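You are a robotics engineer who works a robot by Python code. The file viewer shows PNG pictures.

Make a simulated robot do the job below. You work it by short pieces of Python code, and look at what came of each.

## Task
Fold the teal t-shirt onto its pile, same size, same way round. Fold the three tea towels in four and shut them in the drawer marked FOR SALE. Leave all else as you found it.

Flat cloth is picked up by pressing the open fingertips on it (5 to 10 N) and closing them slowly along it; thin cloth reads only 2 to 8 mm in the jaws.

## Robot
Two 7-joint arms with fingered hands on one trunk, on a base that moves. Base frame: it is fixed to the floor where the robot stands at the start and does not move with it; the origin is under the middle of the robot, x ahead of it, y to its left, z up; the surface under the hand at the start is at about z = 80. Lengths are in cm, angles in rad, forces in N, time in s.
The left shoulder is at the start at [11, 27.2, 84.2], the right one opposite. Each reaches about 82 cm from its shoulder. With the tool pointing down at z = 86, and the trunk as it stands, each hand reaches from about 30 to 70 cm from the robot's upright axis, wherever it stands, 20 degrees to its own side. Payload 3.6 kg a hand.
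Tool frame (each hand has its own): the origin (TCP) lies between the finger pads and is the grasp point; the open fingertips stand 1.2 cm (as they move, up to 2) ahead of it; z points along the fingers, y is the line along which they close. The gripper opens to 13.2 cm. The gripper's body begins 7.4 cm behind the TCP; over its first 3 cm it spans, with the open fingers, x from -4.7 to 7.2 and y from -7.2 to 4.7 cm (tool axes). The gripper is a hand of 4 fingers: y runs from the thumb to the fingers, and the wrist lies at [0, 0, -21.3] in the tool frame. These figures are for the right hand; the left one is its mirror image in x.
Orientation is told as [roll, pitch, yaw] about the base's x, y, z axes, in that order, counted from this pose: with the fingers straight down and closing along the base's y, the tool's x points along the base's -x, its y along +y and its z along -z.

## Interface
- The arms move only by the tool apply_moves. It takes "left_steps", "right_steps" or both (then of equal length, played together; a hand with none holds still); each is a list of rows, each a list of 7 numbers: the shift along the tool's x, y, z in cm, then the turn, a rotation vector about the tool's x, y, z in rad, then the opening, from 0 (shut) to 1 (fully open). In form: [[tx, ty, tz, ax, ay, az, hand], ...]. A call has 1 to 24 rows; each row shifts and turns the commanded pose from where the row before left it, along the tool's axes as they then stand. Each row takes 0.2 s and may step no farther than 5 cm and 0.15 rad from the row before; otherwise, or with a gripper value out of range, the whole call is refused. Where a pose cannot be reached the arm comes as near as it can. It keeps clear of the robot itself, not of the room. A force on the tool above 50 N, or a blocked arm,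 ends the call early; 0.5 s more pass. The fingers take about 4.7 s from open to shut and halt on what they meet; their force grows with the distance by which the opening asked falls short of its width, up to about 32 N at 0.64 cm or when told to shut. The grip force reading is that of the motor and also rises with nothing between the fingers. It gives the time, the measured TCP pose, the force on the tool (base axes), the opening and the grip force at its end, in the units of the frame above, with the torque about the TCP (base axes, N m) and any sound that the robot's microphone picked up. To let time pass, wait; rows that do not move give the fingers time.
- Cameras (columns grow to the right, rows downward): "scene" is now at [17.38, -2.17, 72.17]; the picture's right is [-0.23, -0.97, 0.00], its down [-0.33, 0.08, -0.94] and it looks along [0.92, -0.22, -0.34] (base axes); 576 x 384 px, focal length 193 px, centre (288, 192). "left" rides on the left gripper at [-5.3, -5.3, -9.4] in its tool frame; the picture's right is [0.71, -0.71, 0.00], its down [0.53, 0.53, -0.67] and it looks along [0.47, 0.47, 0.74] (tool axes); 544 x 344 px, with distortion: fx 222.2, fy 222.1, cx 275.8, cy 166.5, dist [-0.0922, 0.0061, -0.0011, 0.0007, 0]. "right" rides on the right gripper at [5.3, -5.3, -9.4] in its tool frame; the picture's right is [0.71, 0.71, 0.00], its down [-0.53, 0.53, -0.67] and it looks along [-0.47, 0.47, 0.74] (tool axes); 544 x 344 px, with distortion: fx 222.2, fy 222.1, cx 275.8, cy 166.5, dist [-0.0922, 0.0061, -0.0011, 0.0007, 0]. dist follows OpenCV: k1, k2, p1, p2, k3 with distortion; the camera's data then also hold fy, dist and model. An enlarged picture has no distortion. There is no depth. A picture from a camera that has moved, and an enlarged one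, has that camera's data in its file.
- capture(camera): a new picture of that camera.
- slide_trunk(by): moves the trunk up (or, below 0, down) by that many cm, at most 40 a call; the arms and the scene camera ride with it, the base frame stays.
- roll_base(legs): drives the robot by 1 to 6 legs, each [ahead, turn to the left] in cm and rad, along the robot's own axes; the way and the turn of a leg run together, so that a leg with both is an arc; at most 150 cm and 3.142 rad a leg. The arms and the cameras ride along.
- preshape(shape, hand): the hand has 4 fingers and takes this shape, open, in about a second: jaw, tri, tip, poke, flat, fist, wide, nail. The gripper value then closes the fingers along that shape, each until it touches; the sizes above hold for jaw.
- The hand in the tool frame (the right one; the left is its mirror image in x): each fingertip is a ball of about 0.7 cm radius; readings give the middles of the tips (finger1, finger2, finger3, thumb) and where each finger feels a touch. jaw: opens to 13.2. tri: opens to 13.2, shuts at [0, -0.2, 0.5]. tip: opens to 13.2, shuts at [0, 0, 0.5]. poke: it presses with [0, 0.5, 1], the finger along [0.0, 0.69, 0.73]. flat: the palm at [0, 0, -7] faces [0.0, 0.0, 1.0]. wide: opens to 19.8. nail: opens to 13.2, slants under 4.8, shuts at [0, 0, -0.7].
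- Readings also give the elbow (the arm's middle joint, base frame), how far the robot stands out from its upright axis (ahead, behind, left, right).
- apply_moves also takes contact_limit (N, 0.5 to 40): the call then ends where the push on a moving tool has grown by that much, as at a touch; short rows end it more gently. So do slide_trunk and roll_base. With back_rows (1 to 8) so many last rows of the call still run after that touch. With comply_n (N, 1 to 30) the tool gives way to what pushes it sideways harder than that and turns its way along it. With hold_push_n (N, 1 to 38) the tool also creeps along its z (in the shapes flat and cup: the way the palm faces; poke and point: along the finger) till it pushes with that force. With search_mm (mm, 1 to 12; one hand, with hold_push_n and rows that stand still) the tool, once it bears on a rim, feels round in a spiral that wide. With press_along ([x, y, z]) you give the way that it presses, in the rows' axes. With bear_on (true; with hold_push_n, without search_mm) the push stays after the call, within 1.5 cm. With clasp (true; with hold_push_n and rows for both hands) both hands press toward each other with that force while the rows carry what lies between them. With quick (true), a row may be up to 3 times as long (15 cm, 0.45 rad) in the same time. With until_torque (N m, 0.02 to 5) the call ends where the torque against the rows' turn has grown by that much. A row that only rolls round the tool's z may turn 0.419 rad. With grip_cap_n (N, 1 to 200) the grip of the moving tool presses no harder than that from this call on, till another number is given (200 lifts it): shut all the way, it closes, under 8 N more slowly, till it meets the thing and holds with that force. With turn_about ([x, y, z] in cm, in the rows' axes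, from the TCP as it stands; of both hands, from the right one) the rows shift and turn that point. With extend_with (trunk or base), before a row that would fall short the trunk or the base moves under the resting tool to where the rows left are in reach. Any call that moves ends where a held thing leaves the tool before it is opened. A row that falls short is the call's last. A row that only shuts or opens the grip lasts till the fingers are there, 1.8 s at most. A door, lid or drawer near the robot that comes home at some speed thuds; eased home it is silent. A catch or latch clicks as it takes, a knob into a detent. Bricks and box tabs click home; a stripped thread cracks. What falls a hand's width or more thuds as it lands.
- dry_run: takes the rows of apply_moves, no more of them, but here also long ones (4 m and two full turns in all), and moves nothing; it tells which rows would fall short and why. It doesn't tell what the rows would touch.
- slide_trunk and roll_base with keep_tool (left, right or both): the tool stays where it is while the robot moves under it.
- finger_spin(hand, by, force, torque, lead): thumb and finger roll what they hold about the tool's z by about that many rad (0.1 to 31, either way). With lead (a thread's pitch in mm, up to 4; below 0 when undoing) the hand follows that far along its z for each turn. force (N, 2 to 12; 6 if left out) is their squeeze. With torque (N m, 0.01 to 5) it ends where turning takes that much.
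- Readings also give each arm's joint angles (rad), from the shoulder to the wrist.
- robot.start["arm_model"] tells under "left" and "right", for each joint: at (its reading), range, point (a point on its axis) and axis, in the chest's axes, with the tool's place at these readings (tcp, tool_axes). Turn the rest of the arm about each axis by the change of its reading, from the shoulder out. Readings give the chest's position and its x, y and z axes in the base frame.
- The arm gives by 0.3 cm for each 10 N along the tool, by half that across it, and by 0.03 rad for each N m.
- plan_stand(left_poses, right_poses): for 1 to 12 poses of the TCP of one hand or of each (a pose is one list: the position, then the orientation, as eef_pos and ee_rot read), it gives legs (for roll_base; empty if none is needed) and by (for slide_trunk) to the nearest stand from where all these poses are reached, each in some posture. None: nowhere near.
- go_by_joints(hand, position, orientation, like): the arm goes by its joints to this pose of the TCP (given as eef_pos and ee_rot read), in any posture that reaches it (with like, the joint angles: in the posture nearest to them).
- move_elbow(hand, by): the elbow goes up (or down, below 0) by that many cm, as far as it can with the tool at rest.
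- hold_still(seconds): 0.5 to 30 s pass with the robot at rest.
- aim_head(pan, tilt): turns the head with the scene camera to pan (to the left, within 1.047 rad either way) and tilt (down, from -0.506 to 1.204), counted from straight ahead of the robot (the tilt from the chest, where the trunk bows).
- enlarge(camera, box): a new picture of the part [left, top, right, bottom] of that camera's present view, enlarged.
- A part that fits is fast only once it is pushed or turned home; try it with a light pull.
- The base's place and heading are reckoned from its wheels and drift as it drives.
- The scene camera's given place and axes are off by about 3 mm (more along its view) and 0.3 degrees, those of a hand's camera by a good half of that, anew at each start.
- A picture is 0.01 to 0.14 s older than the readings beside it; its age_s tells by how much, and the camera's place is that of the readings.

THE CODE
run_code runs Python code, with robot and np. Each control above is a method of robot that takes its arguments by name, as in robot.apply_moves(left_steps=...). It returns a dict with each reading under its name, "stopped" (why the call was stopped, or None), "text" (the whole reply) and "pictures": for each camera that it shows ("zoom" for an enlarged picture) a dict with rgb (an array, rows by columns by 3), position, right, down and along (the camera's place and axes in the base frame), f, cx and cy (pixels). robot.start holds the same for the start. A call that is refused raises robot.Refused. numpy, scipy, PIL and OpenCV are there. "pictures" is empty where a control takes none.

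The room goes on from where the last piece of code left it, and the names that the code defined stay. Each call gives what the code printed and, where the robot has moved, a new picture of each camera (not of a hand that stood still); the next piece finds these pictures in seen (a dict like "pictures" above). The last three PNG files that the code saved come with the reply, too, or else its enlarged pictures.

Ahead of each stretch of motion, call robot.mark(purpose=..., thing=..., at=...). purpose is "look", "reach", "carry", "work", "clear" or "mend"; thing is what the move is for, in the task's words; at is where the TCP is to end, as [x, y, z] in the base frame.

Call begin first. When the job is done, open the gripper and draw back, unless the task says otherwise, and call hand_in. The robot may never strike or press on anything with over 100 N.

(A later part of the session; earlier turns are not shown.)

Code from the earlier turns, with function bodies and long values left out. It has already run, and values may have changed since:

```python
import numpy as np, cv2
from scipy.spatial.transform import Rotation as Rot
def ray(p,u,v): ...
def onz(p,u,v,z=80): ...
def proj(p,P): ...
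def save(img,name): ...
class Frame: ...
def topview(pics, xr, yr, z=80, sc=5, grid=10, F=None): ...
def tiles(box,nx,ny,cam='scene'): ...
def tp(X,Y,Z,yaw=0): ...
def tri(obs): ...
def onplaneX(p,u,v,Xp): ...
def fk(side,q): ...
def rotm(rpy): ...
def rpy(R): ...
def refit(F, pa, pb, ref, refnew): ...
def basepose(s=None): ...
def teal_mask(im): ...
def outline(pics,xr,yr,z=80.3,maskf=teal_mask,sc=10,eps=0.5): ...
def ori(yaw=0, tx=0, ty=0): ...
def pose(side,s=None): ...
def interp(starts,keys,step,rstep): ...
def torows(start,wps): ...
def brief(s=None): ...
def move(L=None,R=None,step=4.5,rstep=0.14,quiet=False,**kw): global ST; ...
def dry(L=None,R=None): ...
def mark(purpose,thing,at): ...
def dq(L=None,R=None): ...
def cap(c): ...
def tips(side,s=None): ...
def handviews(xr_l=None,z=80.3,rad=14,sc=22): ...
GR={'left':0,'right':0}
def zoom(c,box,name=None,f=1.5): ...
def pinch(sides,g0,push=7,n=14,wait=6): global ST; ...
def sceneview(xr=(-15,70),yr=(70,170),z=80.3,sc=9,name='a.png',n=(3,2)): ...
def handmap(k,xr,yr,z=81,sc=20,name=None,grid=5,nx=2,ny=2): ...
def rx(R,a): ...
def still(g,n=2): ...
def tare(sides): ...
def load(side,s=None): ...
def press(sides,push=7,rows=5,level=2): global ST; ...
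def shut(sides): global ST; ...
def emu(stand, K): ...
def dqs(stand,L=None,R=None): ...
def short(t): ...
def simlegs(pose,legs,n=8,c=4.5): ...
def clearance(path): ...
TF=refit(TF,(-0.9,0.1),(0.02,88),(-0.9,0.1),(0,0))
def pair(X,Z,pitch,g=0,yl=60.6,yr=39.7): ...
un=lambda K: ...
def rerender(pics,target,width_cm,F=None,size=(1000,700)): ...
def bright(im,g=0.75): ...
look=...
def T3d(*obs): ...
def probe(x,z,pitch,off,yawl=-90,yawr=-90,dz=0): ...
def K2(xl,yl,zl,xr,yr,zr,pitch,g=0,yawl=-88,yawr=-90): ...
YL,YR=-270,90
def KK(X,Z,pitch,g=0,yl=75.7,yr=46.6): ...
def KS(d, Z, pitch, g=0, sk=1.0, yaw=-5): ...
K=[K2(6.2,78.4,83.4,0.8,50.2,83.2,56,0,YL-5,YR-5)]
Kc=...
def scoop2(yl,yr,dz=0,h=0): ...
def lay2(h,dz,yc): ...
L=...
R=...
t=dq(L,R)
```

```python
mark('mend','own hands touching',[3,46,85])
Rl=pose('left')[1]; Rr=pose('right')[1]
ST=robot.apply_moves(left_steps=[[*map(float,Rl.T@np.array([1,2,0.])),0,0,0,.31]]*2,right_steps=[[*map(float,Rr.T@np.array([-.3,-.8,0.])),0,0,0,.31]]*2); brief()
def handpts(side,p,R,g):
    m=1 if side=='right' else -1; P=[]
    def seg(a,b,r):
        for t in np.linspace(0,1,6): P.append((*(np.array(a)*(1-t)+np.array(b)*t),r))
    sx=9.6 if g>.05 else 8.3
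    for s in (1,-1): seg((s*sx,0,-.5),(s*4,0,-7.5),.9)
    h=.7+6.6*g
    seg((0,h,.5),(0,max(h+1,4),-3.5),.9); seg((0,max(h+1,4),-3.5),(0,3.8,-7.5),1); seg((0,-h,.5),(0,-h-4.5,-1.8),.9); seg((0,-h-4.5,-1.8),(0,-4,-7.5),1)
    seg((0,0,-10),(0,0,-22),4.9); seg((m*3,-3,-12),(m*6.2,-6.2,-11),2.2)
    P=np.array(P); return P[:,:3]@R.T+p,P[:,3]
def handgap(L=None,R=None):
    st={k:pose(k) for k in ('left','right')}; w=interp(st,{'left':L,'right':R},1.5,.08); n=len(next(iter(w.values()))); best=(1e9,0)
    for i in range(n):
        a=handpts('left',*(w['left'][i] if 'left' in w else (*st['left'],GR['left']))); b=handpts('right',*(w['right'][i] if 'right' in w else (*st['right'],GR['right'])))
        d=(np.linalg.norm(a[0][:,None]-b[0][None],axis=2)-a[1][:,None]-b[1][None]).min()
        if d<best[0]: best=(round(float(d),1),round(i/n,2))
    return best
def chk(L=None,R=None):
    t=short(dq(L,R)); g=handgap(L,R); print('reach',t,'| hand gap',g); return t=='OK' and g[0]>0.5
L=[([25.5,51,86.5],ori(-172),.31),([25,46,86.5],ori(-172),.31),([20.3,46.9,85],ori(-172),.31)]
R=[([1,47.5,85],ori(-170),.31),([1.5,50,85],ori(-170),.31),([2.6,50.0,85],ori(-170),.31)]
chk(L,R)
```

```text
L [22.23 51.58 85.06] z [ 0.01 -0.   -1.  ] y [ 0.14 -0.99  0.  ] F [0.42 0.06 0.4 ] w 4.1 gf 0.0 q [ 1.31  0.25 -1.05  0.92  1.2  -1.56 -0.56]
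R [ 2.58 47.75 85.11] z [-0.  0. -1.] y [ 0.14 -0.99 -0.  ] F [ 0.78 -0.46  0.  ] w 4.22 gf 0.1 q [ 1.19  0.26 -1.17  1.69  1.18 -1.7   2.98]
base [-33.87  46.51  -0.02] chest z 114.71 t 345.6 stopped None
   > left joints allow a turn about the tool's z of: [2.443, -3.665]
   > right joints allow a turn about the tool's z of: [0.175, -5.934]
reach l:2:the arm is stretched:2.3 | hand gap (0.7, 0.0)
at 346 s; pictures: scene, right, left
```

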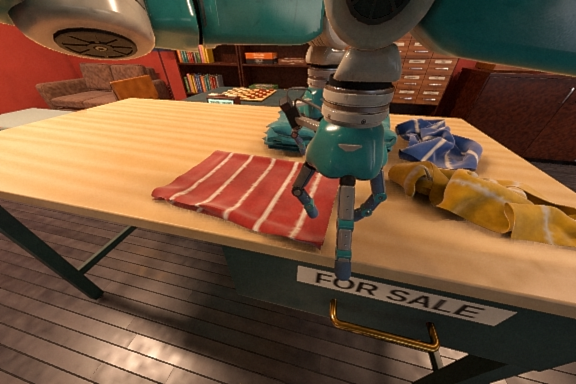

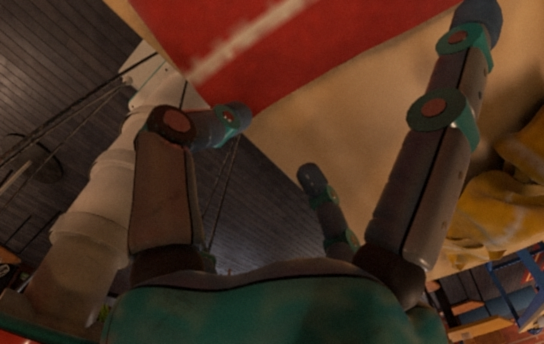

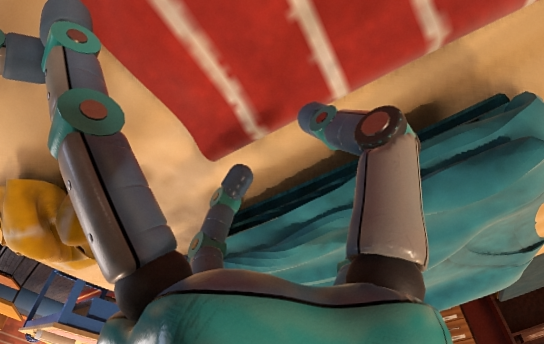

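```python
L=[([21.5,52,87.5],ori(-170),.31),([20.5,47,87.5],ori(-166),.31),([18.2,47.1,86],ori(-165),.31),([18.2,47.1,84.5],ori(-165),.31)]
R=[([-2.5,47.5,85.5],ori(-168),.31),([-2.5,50.2,85.5],ori(-167),.31),([2.3,50.2,85],ori(-167),.31),([2.3,50.2,84.3],ori(-167),.31)]
if chk(L,R):
    move(L,R,step=2.5)
    save(handviews(z=80.3,rad=11,sc=27),'a.png')
```

```text
reach OK | hand gap (0.3, 0.0)
at 346 s; pictures: scene
```

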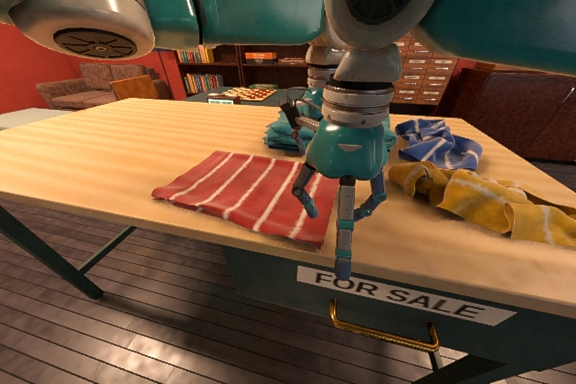

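```python
def gapprof(L,R):
    st={k:pose(k) for k in ('left','right')}; w=interp(st,{'left':L,'right':R},1.,.08); o=[]
    for l,r_ in zip(w['left'],w['right']):
        a=handpts('left',*l); b=handpts('right',*r_); o.append((np.linalg.norm(a[0][:,None]-b[0][None],axis=2)-a[1][:,None]-b[1][None]).min())
    return np.array(o)
g=gapprof(L,R); print(g)
if g[1:].min()>.6:
    move(L,R,step=2.5)
    save(handviews(z=80.3,rad=11,sc=27),'a.png')
```

```text
[-0.02  0.65  1.4   2.18  2.98  3.79  3.63  3.84  4.38  5.17  6.15  7.24  6.62  5.58  4.15  2.73  1.31  1.34  1.39]
L [18.19 47.13 84.49] z [-0.  0. -1.] y [ 0.26 -0.97 -0.  ] F [0.24 0.32 0.2 ] w 4.1 gf 0.1 q [ 1.3   0.2  -1.08  1.03  1.19 -1.58 -0.28]
R [ 2.34 50.23 84.27] z [ 0. -0. -1.] y [ 0.22 -0.97  0.  ] F [ 0.66 -0.62 -0.1 ] w 4.22 gf 0.1 q [ 1.11  0.13 -1.09  1.6   1.05 -1.79  2.84]
base [-33.87  46.51  -0.02] chest z 114.6 t 347.9 stopped None
   > left joints allow a turn about the tool's z of: [2.618, -3.491]
   > right joints allow a turn about the tool's z of: [0.349, -5.934]
at 348 s; pictures: scene, right, left, a.png
```

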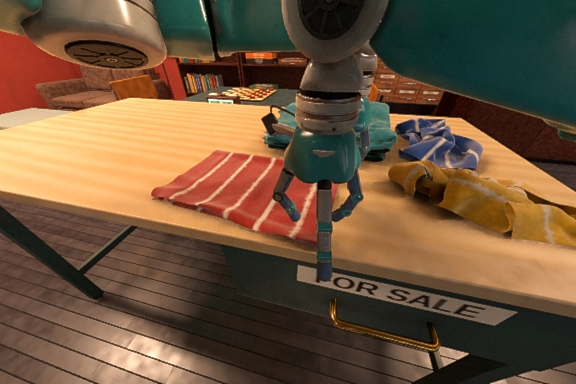

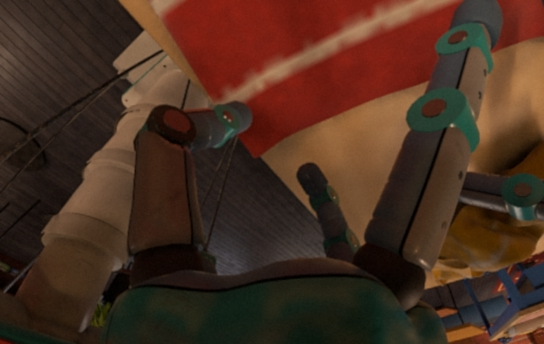

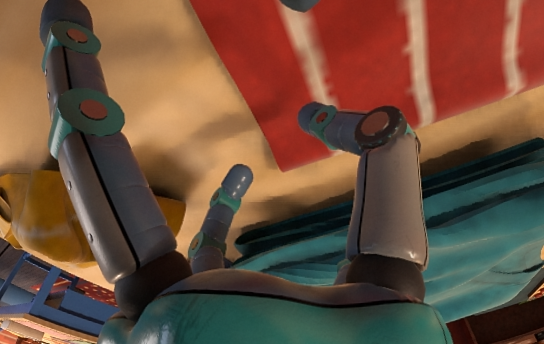

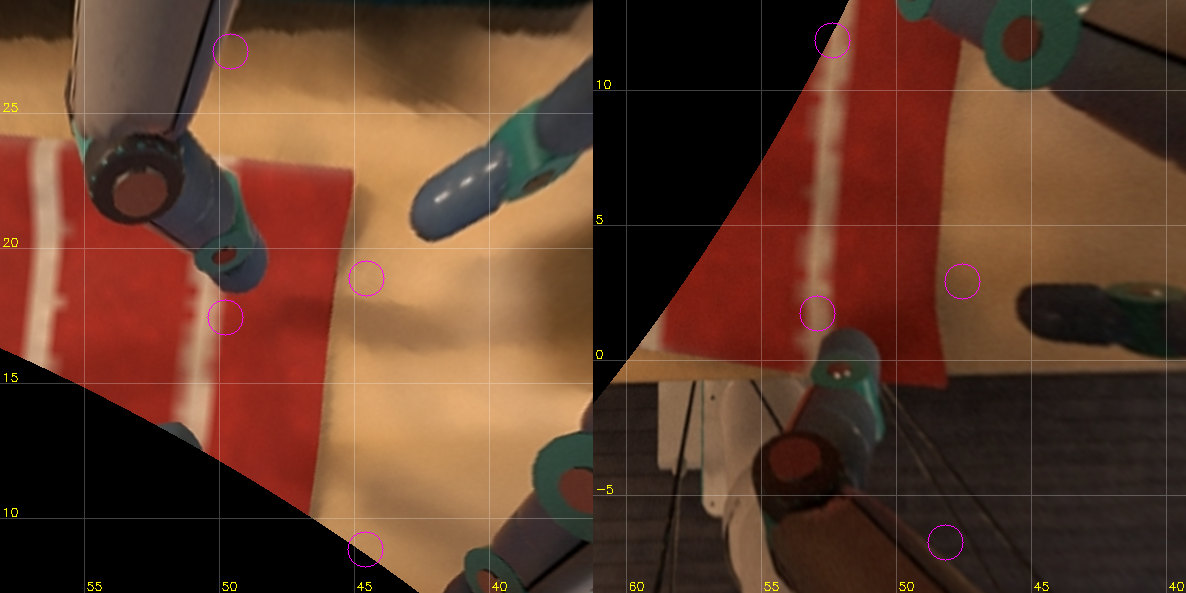

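```python
move(L=[([18.2,47.1,81.9],rx(ori(-165),.025),.31)],R=[([2.4,50.2,81.6],rx(ori(-167),.025),.31)],step=1.4,quiet=True)
tare(['left','right']); press(['left','right'],rows=5,push=6); shut(['left','right'])
mark('work','red tea towel, second fold',[2,65,85])
L=[([18.2,47.6,86],ori(-166),0)];R=[([2.5,50.7,85.7],ori(-167),0)]
move(L,R,step=1.2)
zoom('left',[160,70,400,230],'a.png');zoom('right',[150,70,390,230],'b.png');
```

```text
press left f 6.4 y -0.53 x -0.41 h 2.7 z 81.36
 press right f 6.6 y -1.85 x 0.46 h 2.7 z 81.20
 press left f 6.5 y -0.36 x -0.96 h 2.7 z 81.39
 press right f 7.7 y -0.60 x 0.35 h 2.7 z 81.26
L [18.19 46.84 81.54] z [ 0.    0.01 -1.  ] y [ 0.26 -0.97 -0.01] F [-0.2 -1.1  8.1] w 0.11 gf 32.2 q [ 1.27  0.15 -1.11  0.95  1.16 -1.53 -0.3 ]
R [ 2.34 50.3  81.31] z [-0.01  0.05 -1.  ] y [ 0.22 -0.97 -0.05] F [1.82 0.26 7.1 ] w 0.0 gf 32.0 q [ 1.04  0.14 -1.11  1.58  1.   -1.7   2.8 ]
base [-33.87  46.51  -0.02] chest z 114.61 t 354.6 stopped None
   > left_touch: [-, [-0.19, 0.41, 1.42], -, -]
   > left joints allow a turn about the tool's z of: [2.618, -3.491]
   > right joints allow a turn about the tool's z of: [0.524, -5.934]
left [[-8.55, 0.03, -0.14], [-0.04, 0.4, 0.7], [8.56, -0.02, -0.09], [0.04, -1.0, 0.46]]
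right [[8.5, -0.02, -0.19], [-0.02, 0.69, 0.64], [-8.56, 0.01, -0.11], [0.07, -0.55, 0.52]]
L [18.27 47.87 85.58] z [-0.01  0.01 -1.  ] y [ 0.24 -0.97 -0.01] F [-0.42  0.44 -0.1 ] w 0.11 gf 31.3 q [ 1.31  0.22 -1.06  1.05  1.2  -1.61 -0.29]
R [ 2.44 50.64 85.33] z [-0.01 -0.   -1.  ] y [ 0.23 -0.97  0.  ] F [ 1.28 -0.46 -0.2 ] w 0.0 gf 32.2 q [ 1.13  0.11 -1.06  1.59  1.06 -1.82  2.83]
base [-33.87  46.51  -0.02] chest z 114.61 t 355.8 stopped None
   > left joints allow a turn about the tool's z of: [2.618, -3.491]
   > right joints allow a turn about the tool's z of: [0.349, -5.934]
at 356 s; pictures: scene, right, left, a.png, b.png
```

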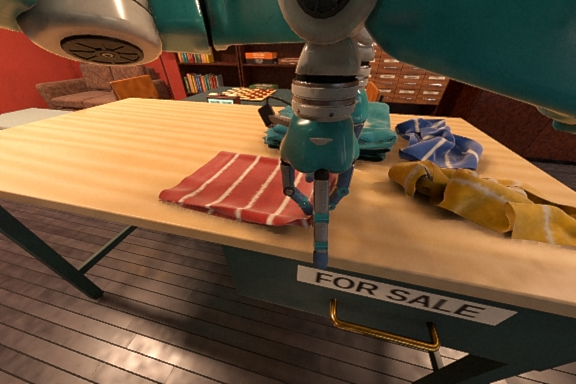

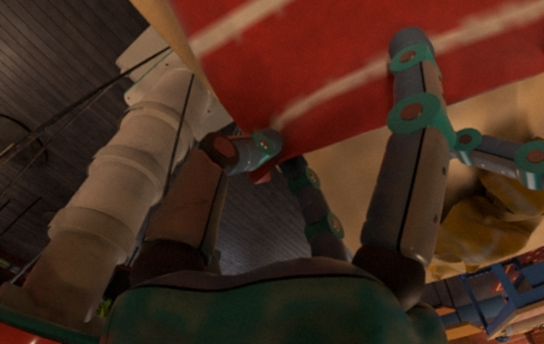

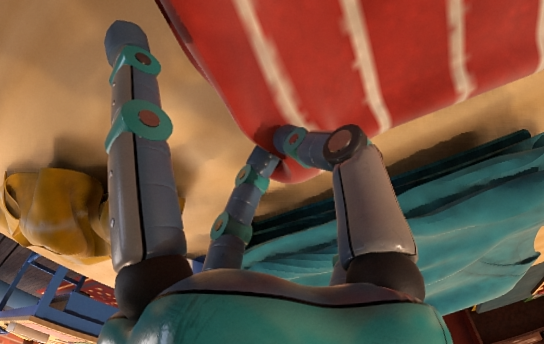

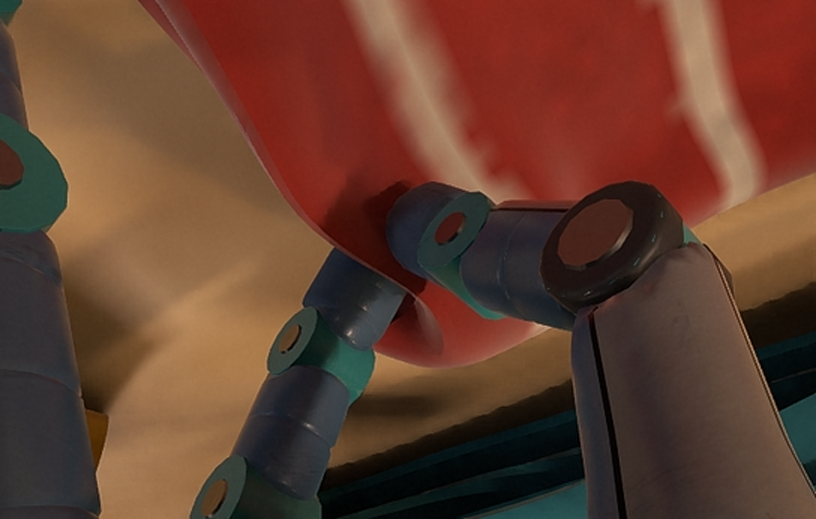

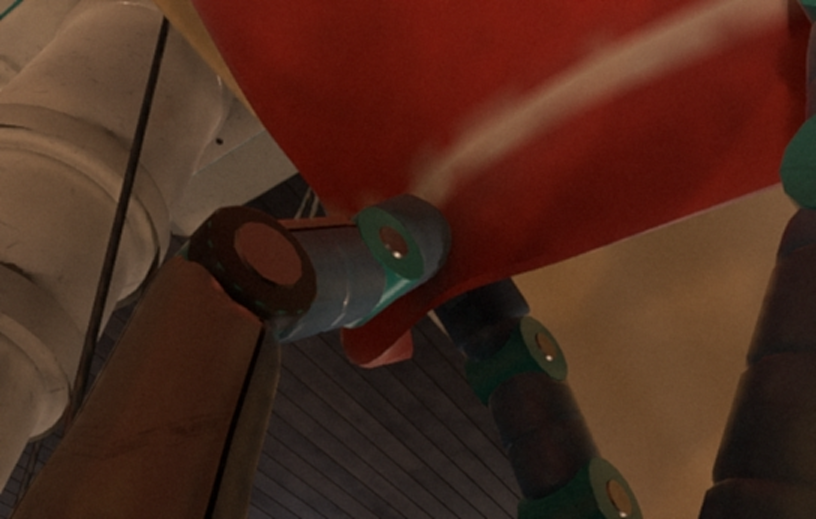

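```python
def pairinfo():
    pl,Rl=pose('left'); pr,Rr=pose('right'); d=pl-pr; phi=np.arctan2(d[1],d[0]); Rz=Rot.from_euler('z',phi).as_matrix()
    return dict(half=np.hypot(d[0],d[1])/2,dz=d[2]/2,Rl=Rz.T@Rl,Rr=Rz.T@Rr,phi=np.degrees(phi),c=(pl+pr)/2)
def PP(info,c,phi,pitch=0,g=0,extra=0,dz=None):
    # phi: direction from the right hand to the left one (deg); pitch leans the fingers to the right of that direction (away from me when phi=90)
    Rm=Rot.from_euler('z',np.radians(phi)).as_matrix()@Rot.from_euler('x',np.radians(-pitch)).as_matrix()
    u=Rm[:,0]*(info['half']+extra)+[0,0,info['dz'] if dz is None else dz]; c=np.array(c,float)
    return (c+u,Rm@info['Rl'],g),(c-u,Rm@info['Rr'],g)
PI=pairinfo(); print(PI['half'],PI['phi'],PI['c'])
k=PP(PI,[10,50,100],90,30); print(k[0][1][:,2])
K=[PP(PI,[12,52,94],0),PP(PI,[14,56,104],18,8)]
if chk(*un(K)):
    move(*un(K),step=2.5,quiet=True)
    ST=robot.slide_trunk(by=11)
    K=[PP(PI,[13,56,118],65,18)]
    if chk(*un(K)): move(*un(K),step=2,rstep=.1)
    vs=look('scene',[13,56,100],50,'a.png',size=(900,900))
```

```text
8.032068538054189 -9.931727814696272 [10.36 49.26 85.45]
[ 0.5  -0.01 -0.87]
reach OK | hand gap (1.3, 0.75)
reach OK | hand gap (0.2, 0.36)
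at 361 s; pictures: scene, right, left, a.png
```

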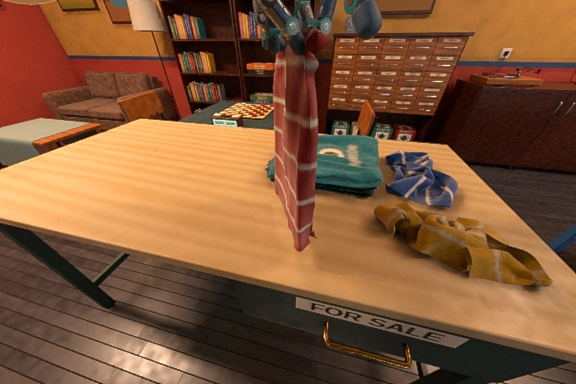

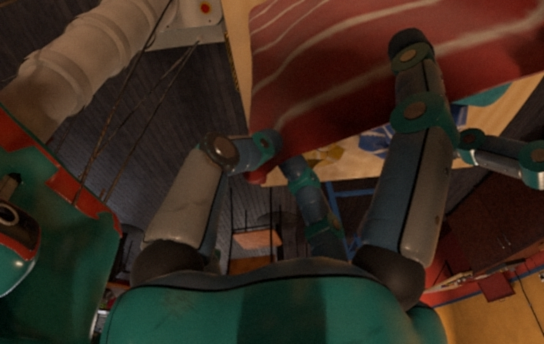

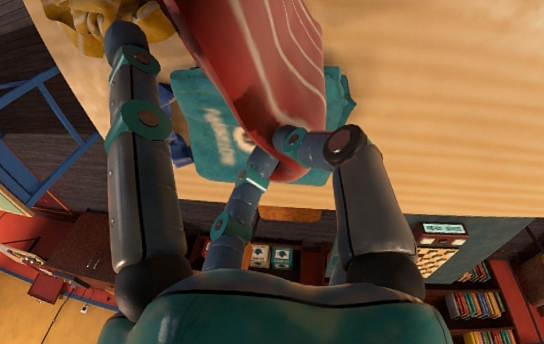

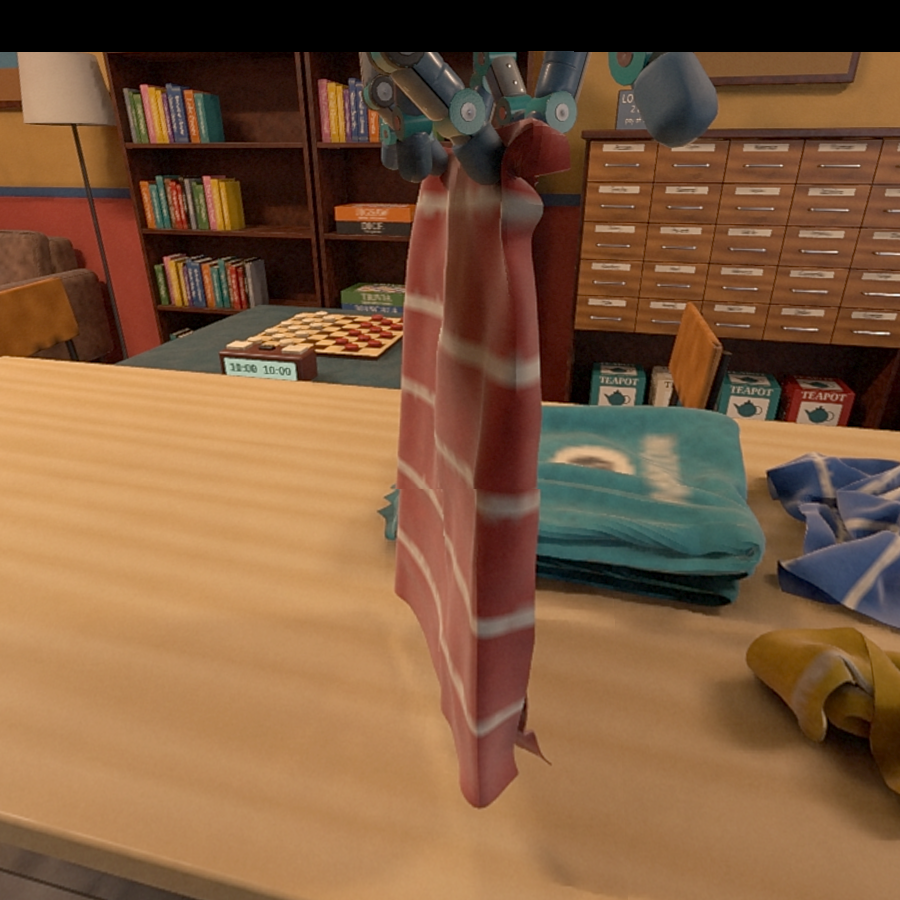

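```python
import time
brief()
p=cap('scene'); save(p['rgb'],'a.png')
```

```text
L [ 21.59  58.37 114.97] z [ 0.03 -0.13 -0.99] y [ 0.66 -0.74  0.12] F [-0.9 -0.2 -0.2] w 0.11 gf 31.9 q [ 1.35  0.48 -0.64  1.23  1.25 -1.93  0.04]
R [  6.45  53.55 114.72] z [ 0.04 -0.14 -0.99] y [ 0.66 -0.74  0.13] F [ 2.34  0.12 -0.4 ] w 0.0 gf 32.2 q [ 1.62  0.04 -0.93  1.24  1.36 -2.01  2.29]
base [-33.87  46.51  -0.02] chest z 125.71 t 360.0 stopped None
at 362 s; pictures: a.png
```

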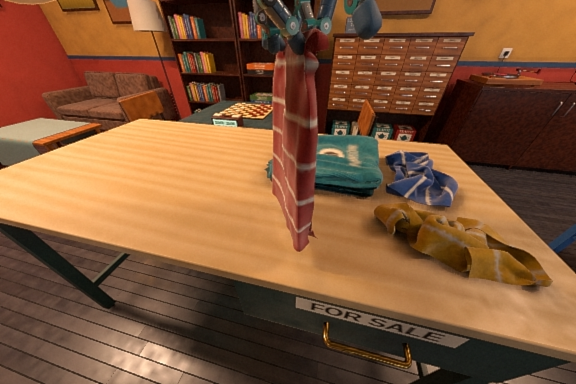

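```python
print(PI['phi'],PI['c'],PI['half'],PI['dz'])
b=basepose(); print(b)
path=simlegs((b[0],b[1],b[2]),[[0,np.radians(25)]]); print(path[-1],clearance(path))
print(pairinfo()['phi'],pairinfo()['c'])
```

```text
-9.931727814696272 [10.36 49.26 85.45] 8.032068538054189 0.125
[-33.87  46.51  -0.02]
[-33.48  44.6    0.42] (np.float64(20.2), np.float64(33.5))
17.67924848071577 [ 14.02  55.96 114.84]
at 362 s; pictures: none, as the robot has not moved
```

```python
K=[PP(PI,[6-8.3*t,73,115-2*t],43+47*t,8*(1-t)) for t in np.linspace(0,1,6)]
print(dqs((-33.48,44.6,24),*un([ (k[0],k[1]) for k in K]))[:300] if False else '')
mark('work','red tea towel',[6,73,115])
ST=robot.roll_base(legs=[[0,float(np.radians(25))]]); brief()
pi=pairinfo(); print(pi['phi'],pi['c'])
K=[PP(PI,pi['c']+(np.array([-2.3,73,113])-pi['c'])*t,pi['phi']+(90-pi['phi'])*t,8*(1-t)) for t in np.linspace(0,1,7)[1:]]
chk(*un(K))
```

```text
L [ 12.14  78.43 115.07] z [ 0.09 -0.1  -0.99] y [ 0.91 -0.39  0.12] F [-0.6 -0.3 -0.3] w 0.11 gf 31.8 q [ 1.34  0.48 -0.64  1.24  1.25 -1.93  0.05]
R [  0.4   67.67 114.85] z [ 0.09 -0.11 -0.99] y [ 0.91 -0.4   0.13] F [ 1.48  0.64 -0.3 ] w 0.0 gf 31.9 q [ 1.62  0.04 -0.93  1.24  1.36 -2.01  2.29]
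base [-32.95  44.75   0.42] chest z 125.73 t 364.5 stopped None
42.4898988234345 [  6.27  73.05 114.96]
reach OK | hand gap (1.3, 0.0)
at 365 s; pictures: scene, right, left
```

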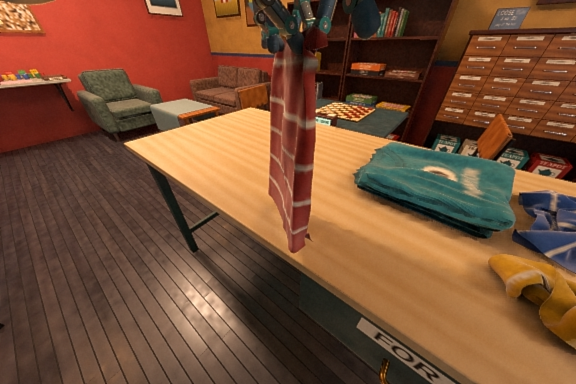

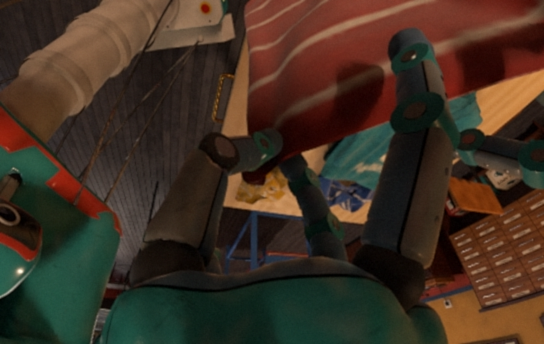

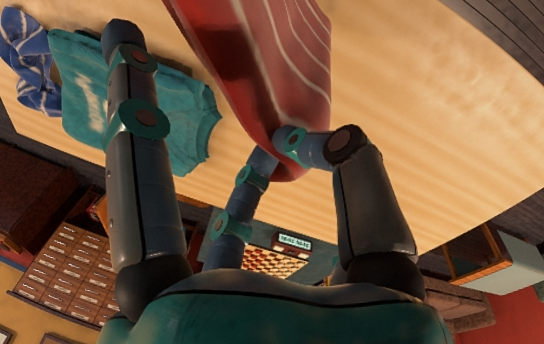

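```python
K=[PP(PI,pi['c']+(np.array([-2.6,73,115])-pi['c'])*t,pi['phi']+(90-pi['phi'])*t,8*(1-t)) for t in np.linspace(0,1,7)[1:]]
K2nd=[PP(PI,[-2.6,73,106],90,0),PP(PI,[4,73,105.5],90,12),PP(PI,[10,73,104.5],90,25),PP(PI,[16,73,102.5],90,37),PP(PI,[21,73,100],90,45)]
print(chk(*un(K+K2nd[:3])))
print(short(dq(*un([K[-1]]+K2nd))))
mark('work','red tea towel',[-2.6,73,115])
move(*un(K),step=3.5,rstep=.1)
v=look('scene',[-2.6,73,98],60,'a.png',size=(900,900))
```

```text
reach OK | hand gap (1.3, 0.0)
True
OK
L [ -2.65  80.94 115.09] z [-0.   -0.01 -1.  ] y [ 0.91  0.4  -0.01] F [ 0.34 -3.38  0.  ] w 0.11 gf 32.1 q [ 1.42  1.01 -1.01  1.89  1.73 -1.76  1.19]
R [ -2.64  65.   114.86] z [ 0. -0. -1.] y [0.92 0.4  0.  ] F [ 0.88  3.34 -0.5 ] w 0.0 gf 32.4 q [ 1.7   0.25 -1.11  1.53  1.67 -1.73  1.64]
base [-32.95  44.75   0.42] chest z 125.74 t 369.0 stopped None
   > left joints allow a turn about the tool's z of: [4.189, -1.745]
   > right joints allow a turn about the tool's z of: [1.396, -4.538]
at 369 s; pictures: scene, right, left, a.png
```

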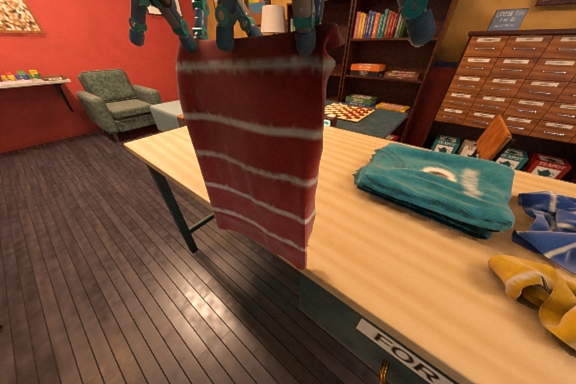

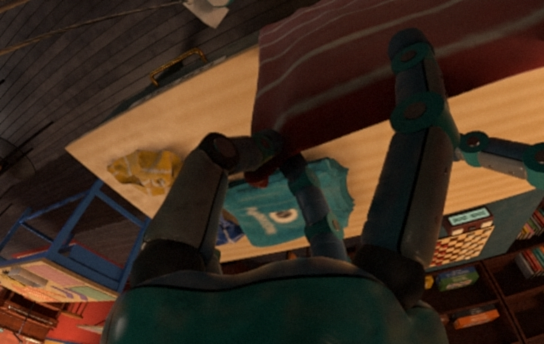

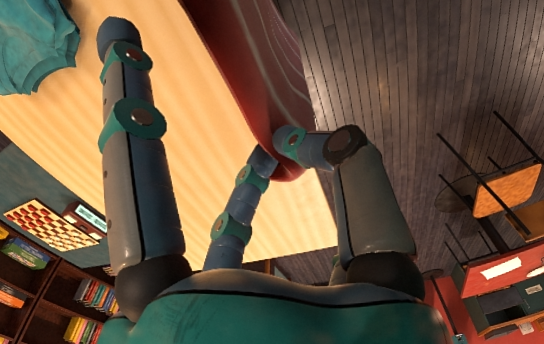

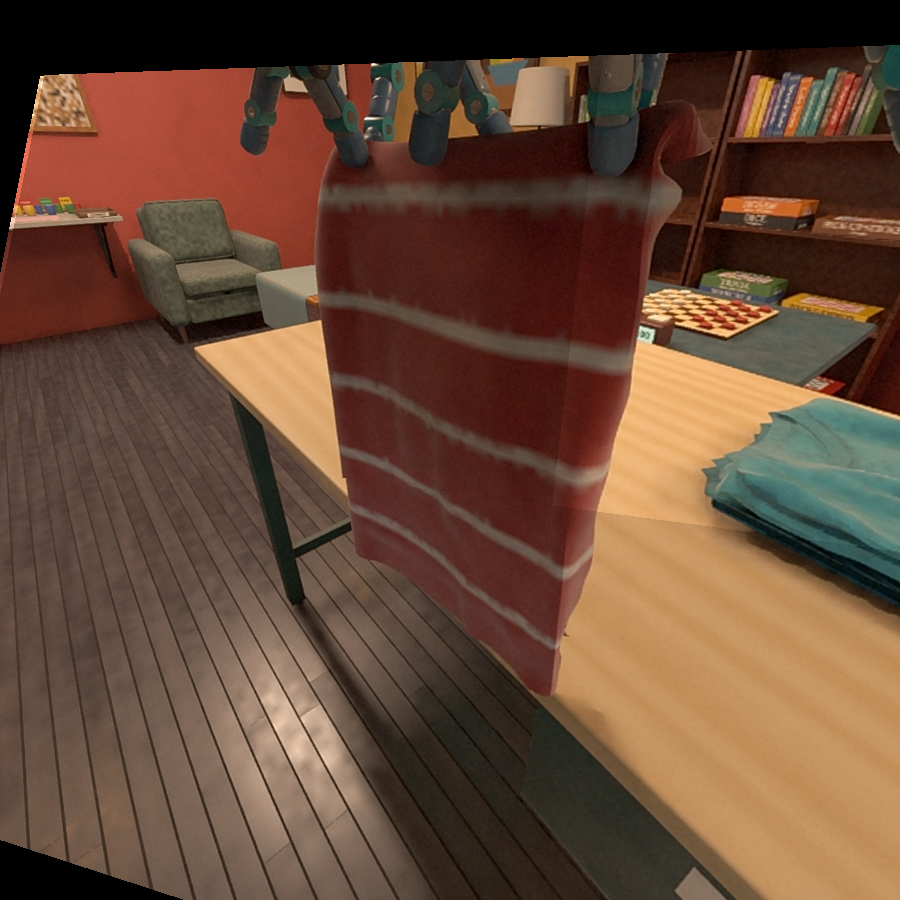

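```python
a=look('right',[-2,66,84],40,'a.png',size=(900,700))
b=look('left',[-2,76,84],40,'b.png',size=(900,700))
c=look('scene',[-2,70,84],36,'c.png',size=(900,700))
for q in (a,b,c): print(np.round(TF.l(q['position']),1) if hasattr(TF,'l') else dir(TF))
```

```text
['R', '__class__', '__delattr__', '__dict__', '__dir__', '__doc__', '__eq__', '__firstlineno__', '__format__', '__ge__', '__getattribute__', '__getstate__', '__gt__', '__hash__', '__init__', '__init_subclass__', '__le__', '__lt__', '__module__', '__ne__', '__new__', '__reduce__', '__reduce_ex__', '__repr__', '__setattr__', '__sizeof__', '__static_attributes__', '__str__', '__subclasshook__', '__weakref__', 'o', 't', 'th', 'w']
['R', '__class__', '__delattr__', '__dict__', '__dir__', '__doc__', '__eq__', '__firstlineno__', '__format__', '__ge__', '__getattribute__', '__getstate__', '__gt__', '__hash__', '__init__', '__init_subclass__', '__le__', '__lt__', '__module__', '__ne__', '__new__', '__reduce__', '__reduce_ex__', '__repr__', '__setattr__', '__sizeof__', '__static_attributes__', '__str__', '__subclasshook__', '__weakref__', 'o', 't', 'th', 'w']
['R', '__class__', '__delattr__', '__dict__', '__dir__', '__doc__', '__eq__', '__firstlineno__', '__format__', '__ge__', '__getattribute__', '__getstate__', '__gt__', '__hash__', '__init__', '__init_subclass__', '__le__', '__lt__', '__module__', '__ne__', '__new__', '__reduce__', '__reduce_ex__', '__repr__', '__setattr__', '__sizeof__', '__static_attributes__', '__str__', '__subclasshook__', '__weakref__', 'o', 't', 'th', 'w']
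at 370 s; pictures: a.png, b.png, c.png
```

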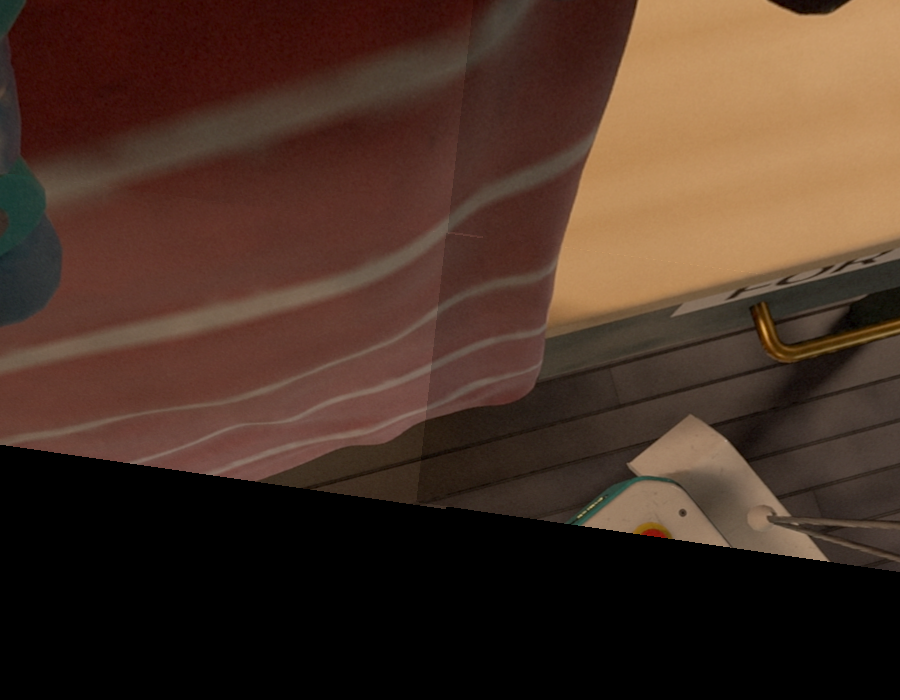

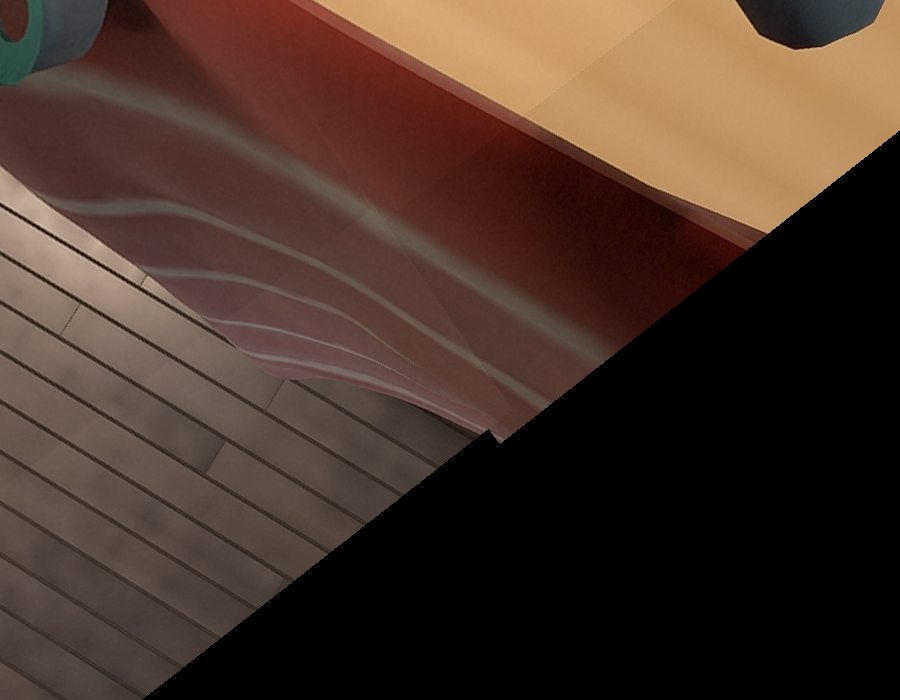

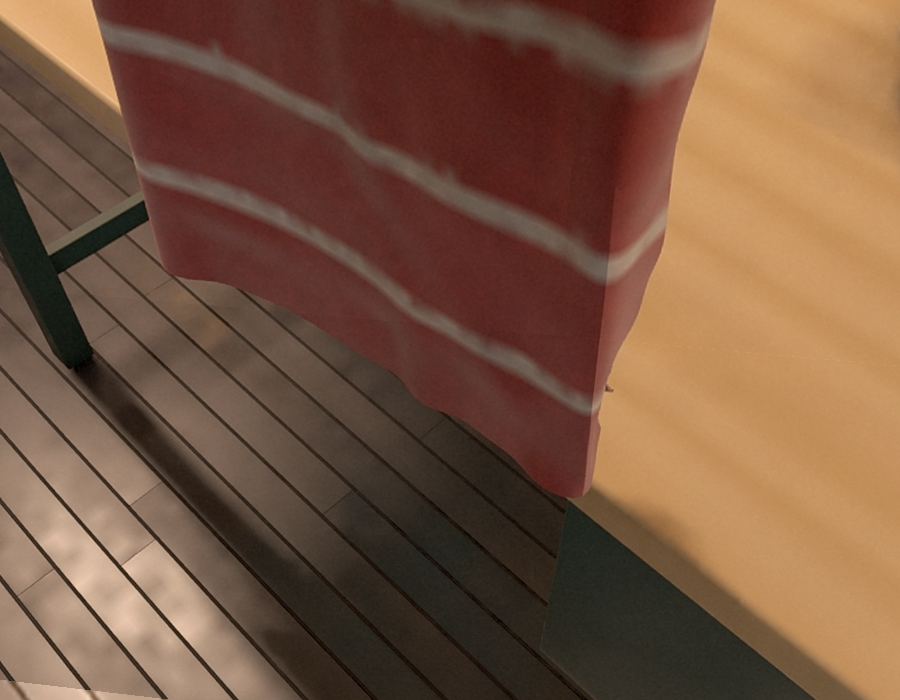

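```python
E=-0.1
K=[PP(PI,[-3.2,73,106],90,0,extra=E),PP(PI,[-3.2,73,96],90,0,extra=E),PP(PI,[0,73,94],90,5,extra=E),PP(PI,[5,73,94.5],90,10,extra=E),PP(PI,[10.5,73,96],90,18,extra=E),PP(PI,[16,73,98],90,26,extra=E),PP(PI,[20.5,73,99.3],90,32,extra=E)]
if chk(*un(K)):
    mark('work','red tea towel',[20.5,73,99.3])
    move(*un(K[:2]),step=4,quiet=True)
    move(*un(K[2:]),step=2.2)
    v=look('scene',[8,73,86],50,'a.png',size=(1000,800))
    sceneview((-10,35),(50,95),z=80.5,sc=18,name='b.png')
```

```text
reach OK | hand gap (1.2, 0.64)
L [20.54 80.72 99.49] z [ 0.52 -0.02 -0.85] y [0.79 0.4  0.47] F [ 0.2 -3.9 -0.1] w 0.11 gf 31.9 q [ 1.22  0.59 -1.15  1.28  1.07 -1.03  0.96]
R [20.49 65.05 99.25] z [ 0.53 -0.   -0.85] y [0.78 0.39 0.49] F [ 0.67  4.24 -0.8 ] w 0.0 gf 32.1 q [ 1.54  0.25 -1.56  1.2   1.06 -1.38  1.4 ]
base [-32.95  44.75   0.42] chest z 125.75 t 374.8 stopped None
   > left joints allow a turn about the tool's z of: [4.014, -2.793]
   > right joints allow a turn about the tool's z of: [2.269, -4.363]
at 375 s; pictures: scene, right, left, a.png, b.png
```

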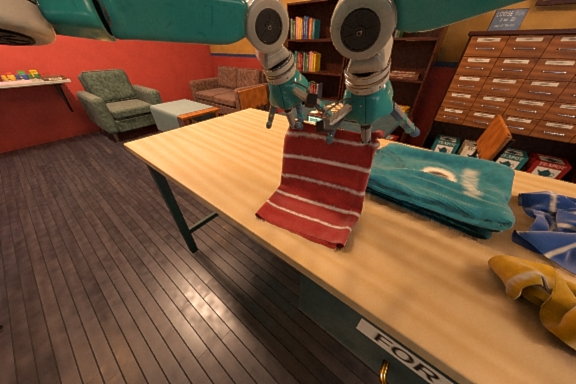

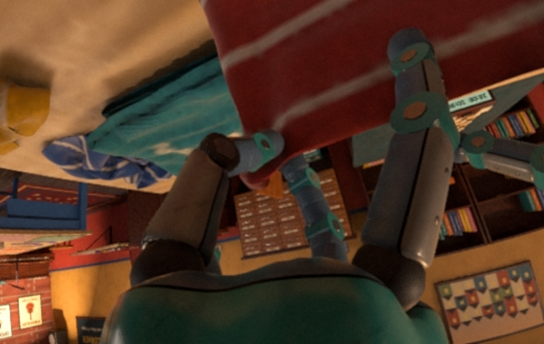

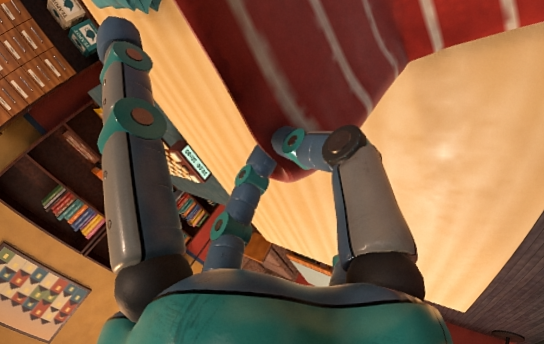

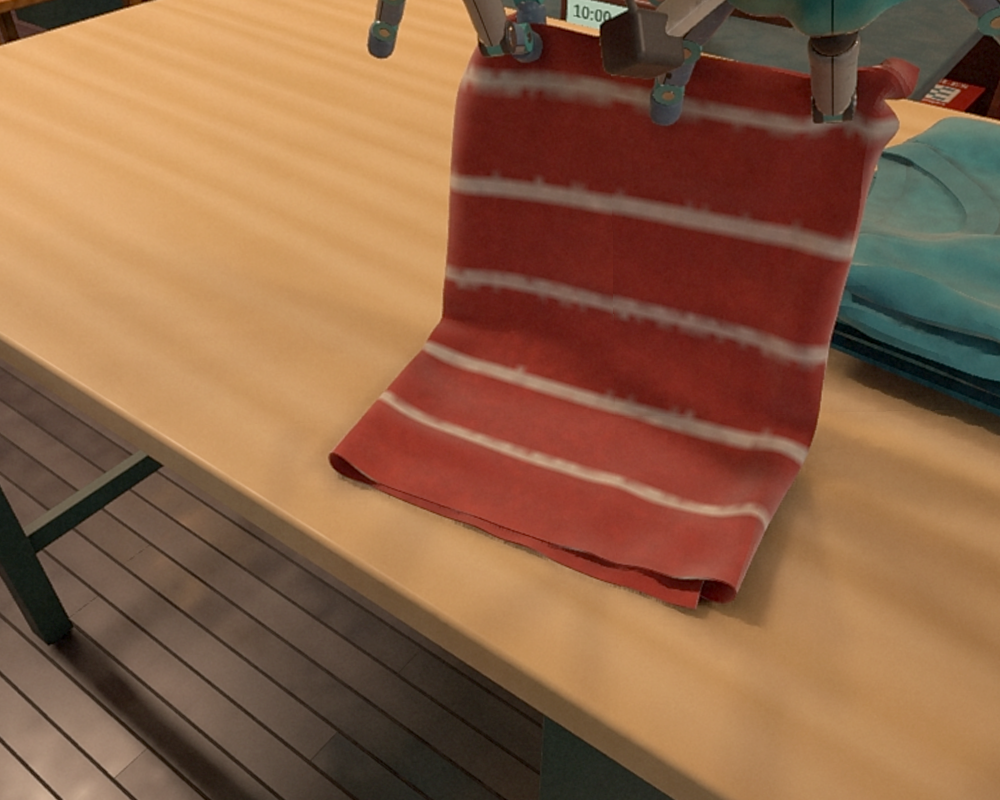

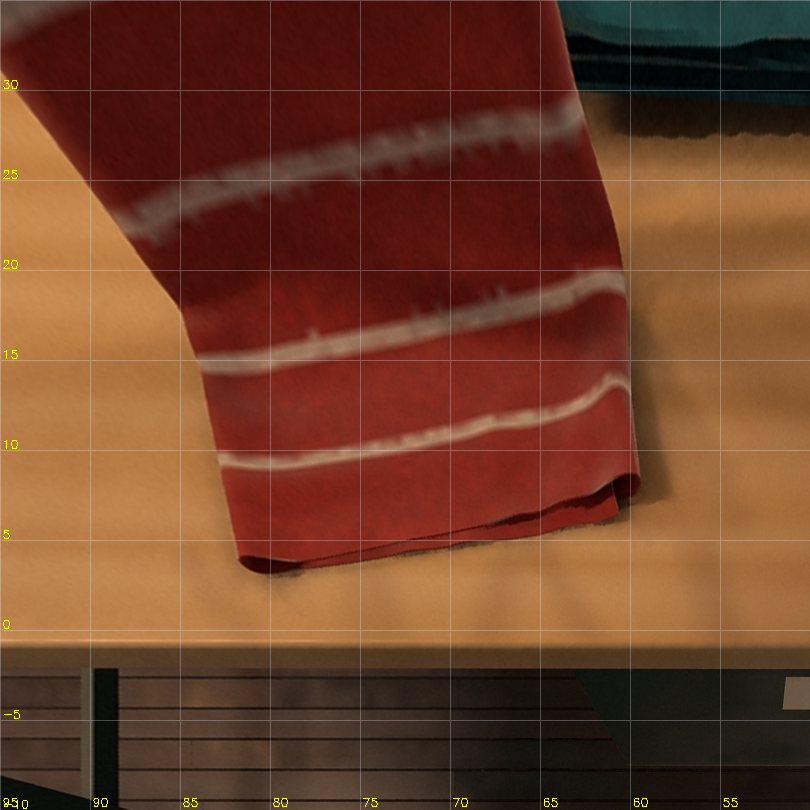

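```python
for uv in [(467,75),(895,125),(918,65),(452,183),(852,255),(446,272),(826,358),(525,45),(835,110)]:
    print(uv,[np.round(onplaneX(v,*uv,X),1) for X in (19.5,21)])
for uv,z in [((330,460),81),((345,478),80.2),((697,607),80.3),((735,595),81),((425,346),81.2),((806,460),82)]:
    print(uv,np.round(TF.t(onz(v,*uv,z)),1), np.round(onz(v,*uv,z),1))
a=look('scene',[20.5,73,99],34,'a.png',size=(1100,600))
```

```text
(467, 75) [array([19.5, 83.7, 96.5]), array([21. , 84.9, 95.8])]
(895, 125) [array([19.5, 60.8, 99.4]), array([21. , 61.1, 98.8])]
(918, 65) [array([ 19.5,  60.7, 101.9]), array([ 21. ,  60.9, 101.4])]
(452, 183) [array([19.5, 85.1, 89.6]), array([21. , 86.3, 88.6])]
(852, 255) [array([19.5, 61. , 93. ]), array([21. , 61.3, 92.2])]
(446, 272) [array([19.5, 85.9, 82.9]), array([21. , 87.2, 81.6])]
(826, 358) [array([19.5, 60.8, 87. ]), array([21. , 61.1, 86. ])]
(525, 45) [array([19.5, 79.8, 98.9]), array([21. , 80.8, 98.3])]
(835, 110) [array([19.5, 63.4, 99.4]), array([21. , 63.8, 98.8])]
(330, 460) [ 3.2 81.  81. ] [88.  39.9 81. ]
(345, 478) [ 3.2 80.  80.2] [87.2 39.3 80.2]
(697, 607) [ 6.8 60.6 80.3] [73.8 24.9 80.3]
(735, 595) [ 7.9 59.3 81. ] [73.5 23.2 81. ]
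(425, 346) [14.  83.2 81.2] [96.3 32.7 81.2]
(806, 460) [17.4 59.9 82. ] [79.6 16.  82. ]
at 375 s; pictures: a.png
```

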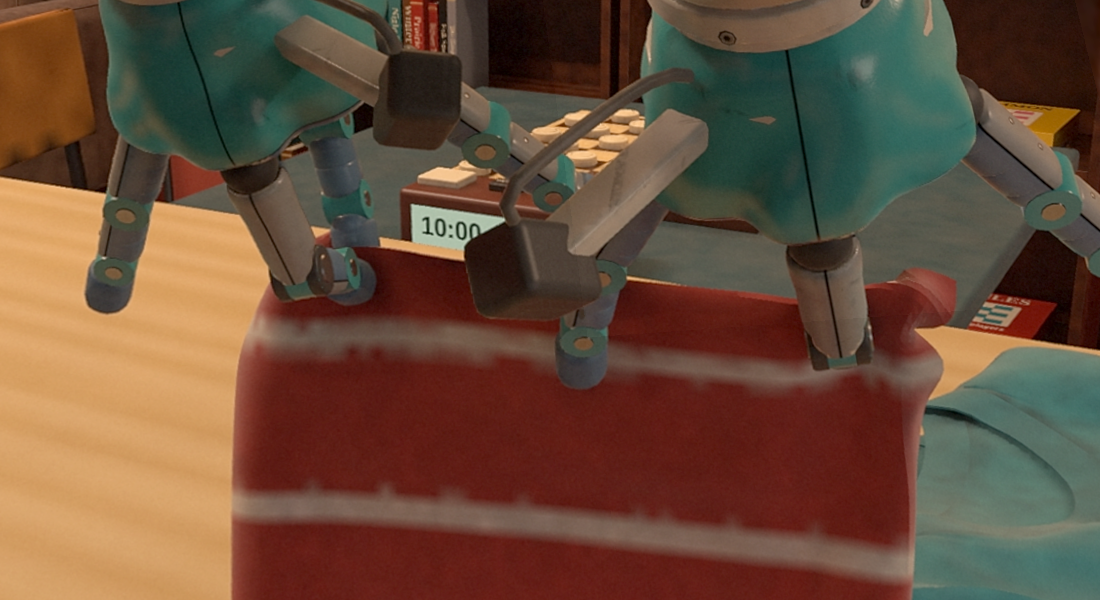

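```python
E=-0.15
K=[PP(PI,[18.5,72.7,96.8],92,35,extra=E),PP(PI,[15,72.1,94],94.5,39,extra=E),PP(PI,[11,71.5,90.5],97,44,extra=E),PP(PI,[8.2,71.1,87.3],98.5,48,extra=E),PP(PI,[7.2,70.9,85.7],99,50,extra=E)]
if chk(*un(K)):
    for s,k in zip(('left','right'),K[-1]):
        P=handpts(s,*k); print(s,'lowest',np.round((P[0][:,2]-P[1]).min(),1))
    mark('work','red tea towel',[7.2,70.9,85.7])
    move(*un(K),step=2.5)
    v=look('scene',[10,71,83],42,'a.png',size=(1000,800))
    sceneview((-10,35),(50,95),z=82,sc=18,name='b.png')
```

```text
reach OK | hand gap (1.1, 0.06)
left lowest 82.4
right lowest 82.1
L [ 5.95 78.64 85.75] z [ 0.76  0.11 -0.64] y [0.52 0.5  0.7 ] F [ 0.84 -3.38  0.1 ] w 0.11 gf 32.1 q [ 0.62  0.72 -1.19  1.83 -0.01 -0.96  1.7 ]
R [ 8.49 63.14 85.57] z [ 0.76  0.11 -0.64] y [0.52 0.48 0.71] F [ 0.3  3.4 -0.3] w 0.0 gf 32.2 q [ 1.34 -0.01 -1.93  1.39  0.58 -1.5   1.92]
base [-32.95  44.75   0.42] chest z 125.75 t 377.8 stopped None
   > left joints allow a turn about the tool's z of: [6.109, -2.793]
   > right joints allow a turn about the tool's z of: [1.92, -0.873]
at 378 s; pictures: scene, right, left, a.png, b.png
```

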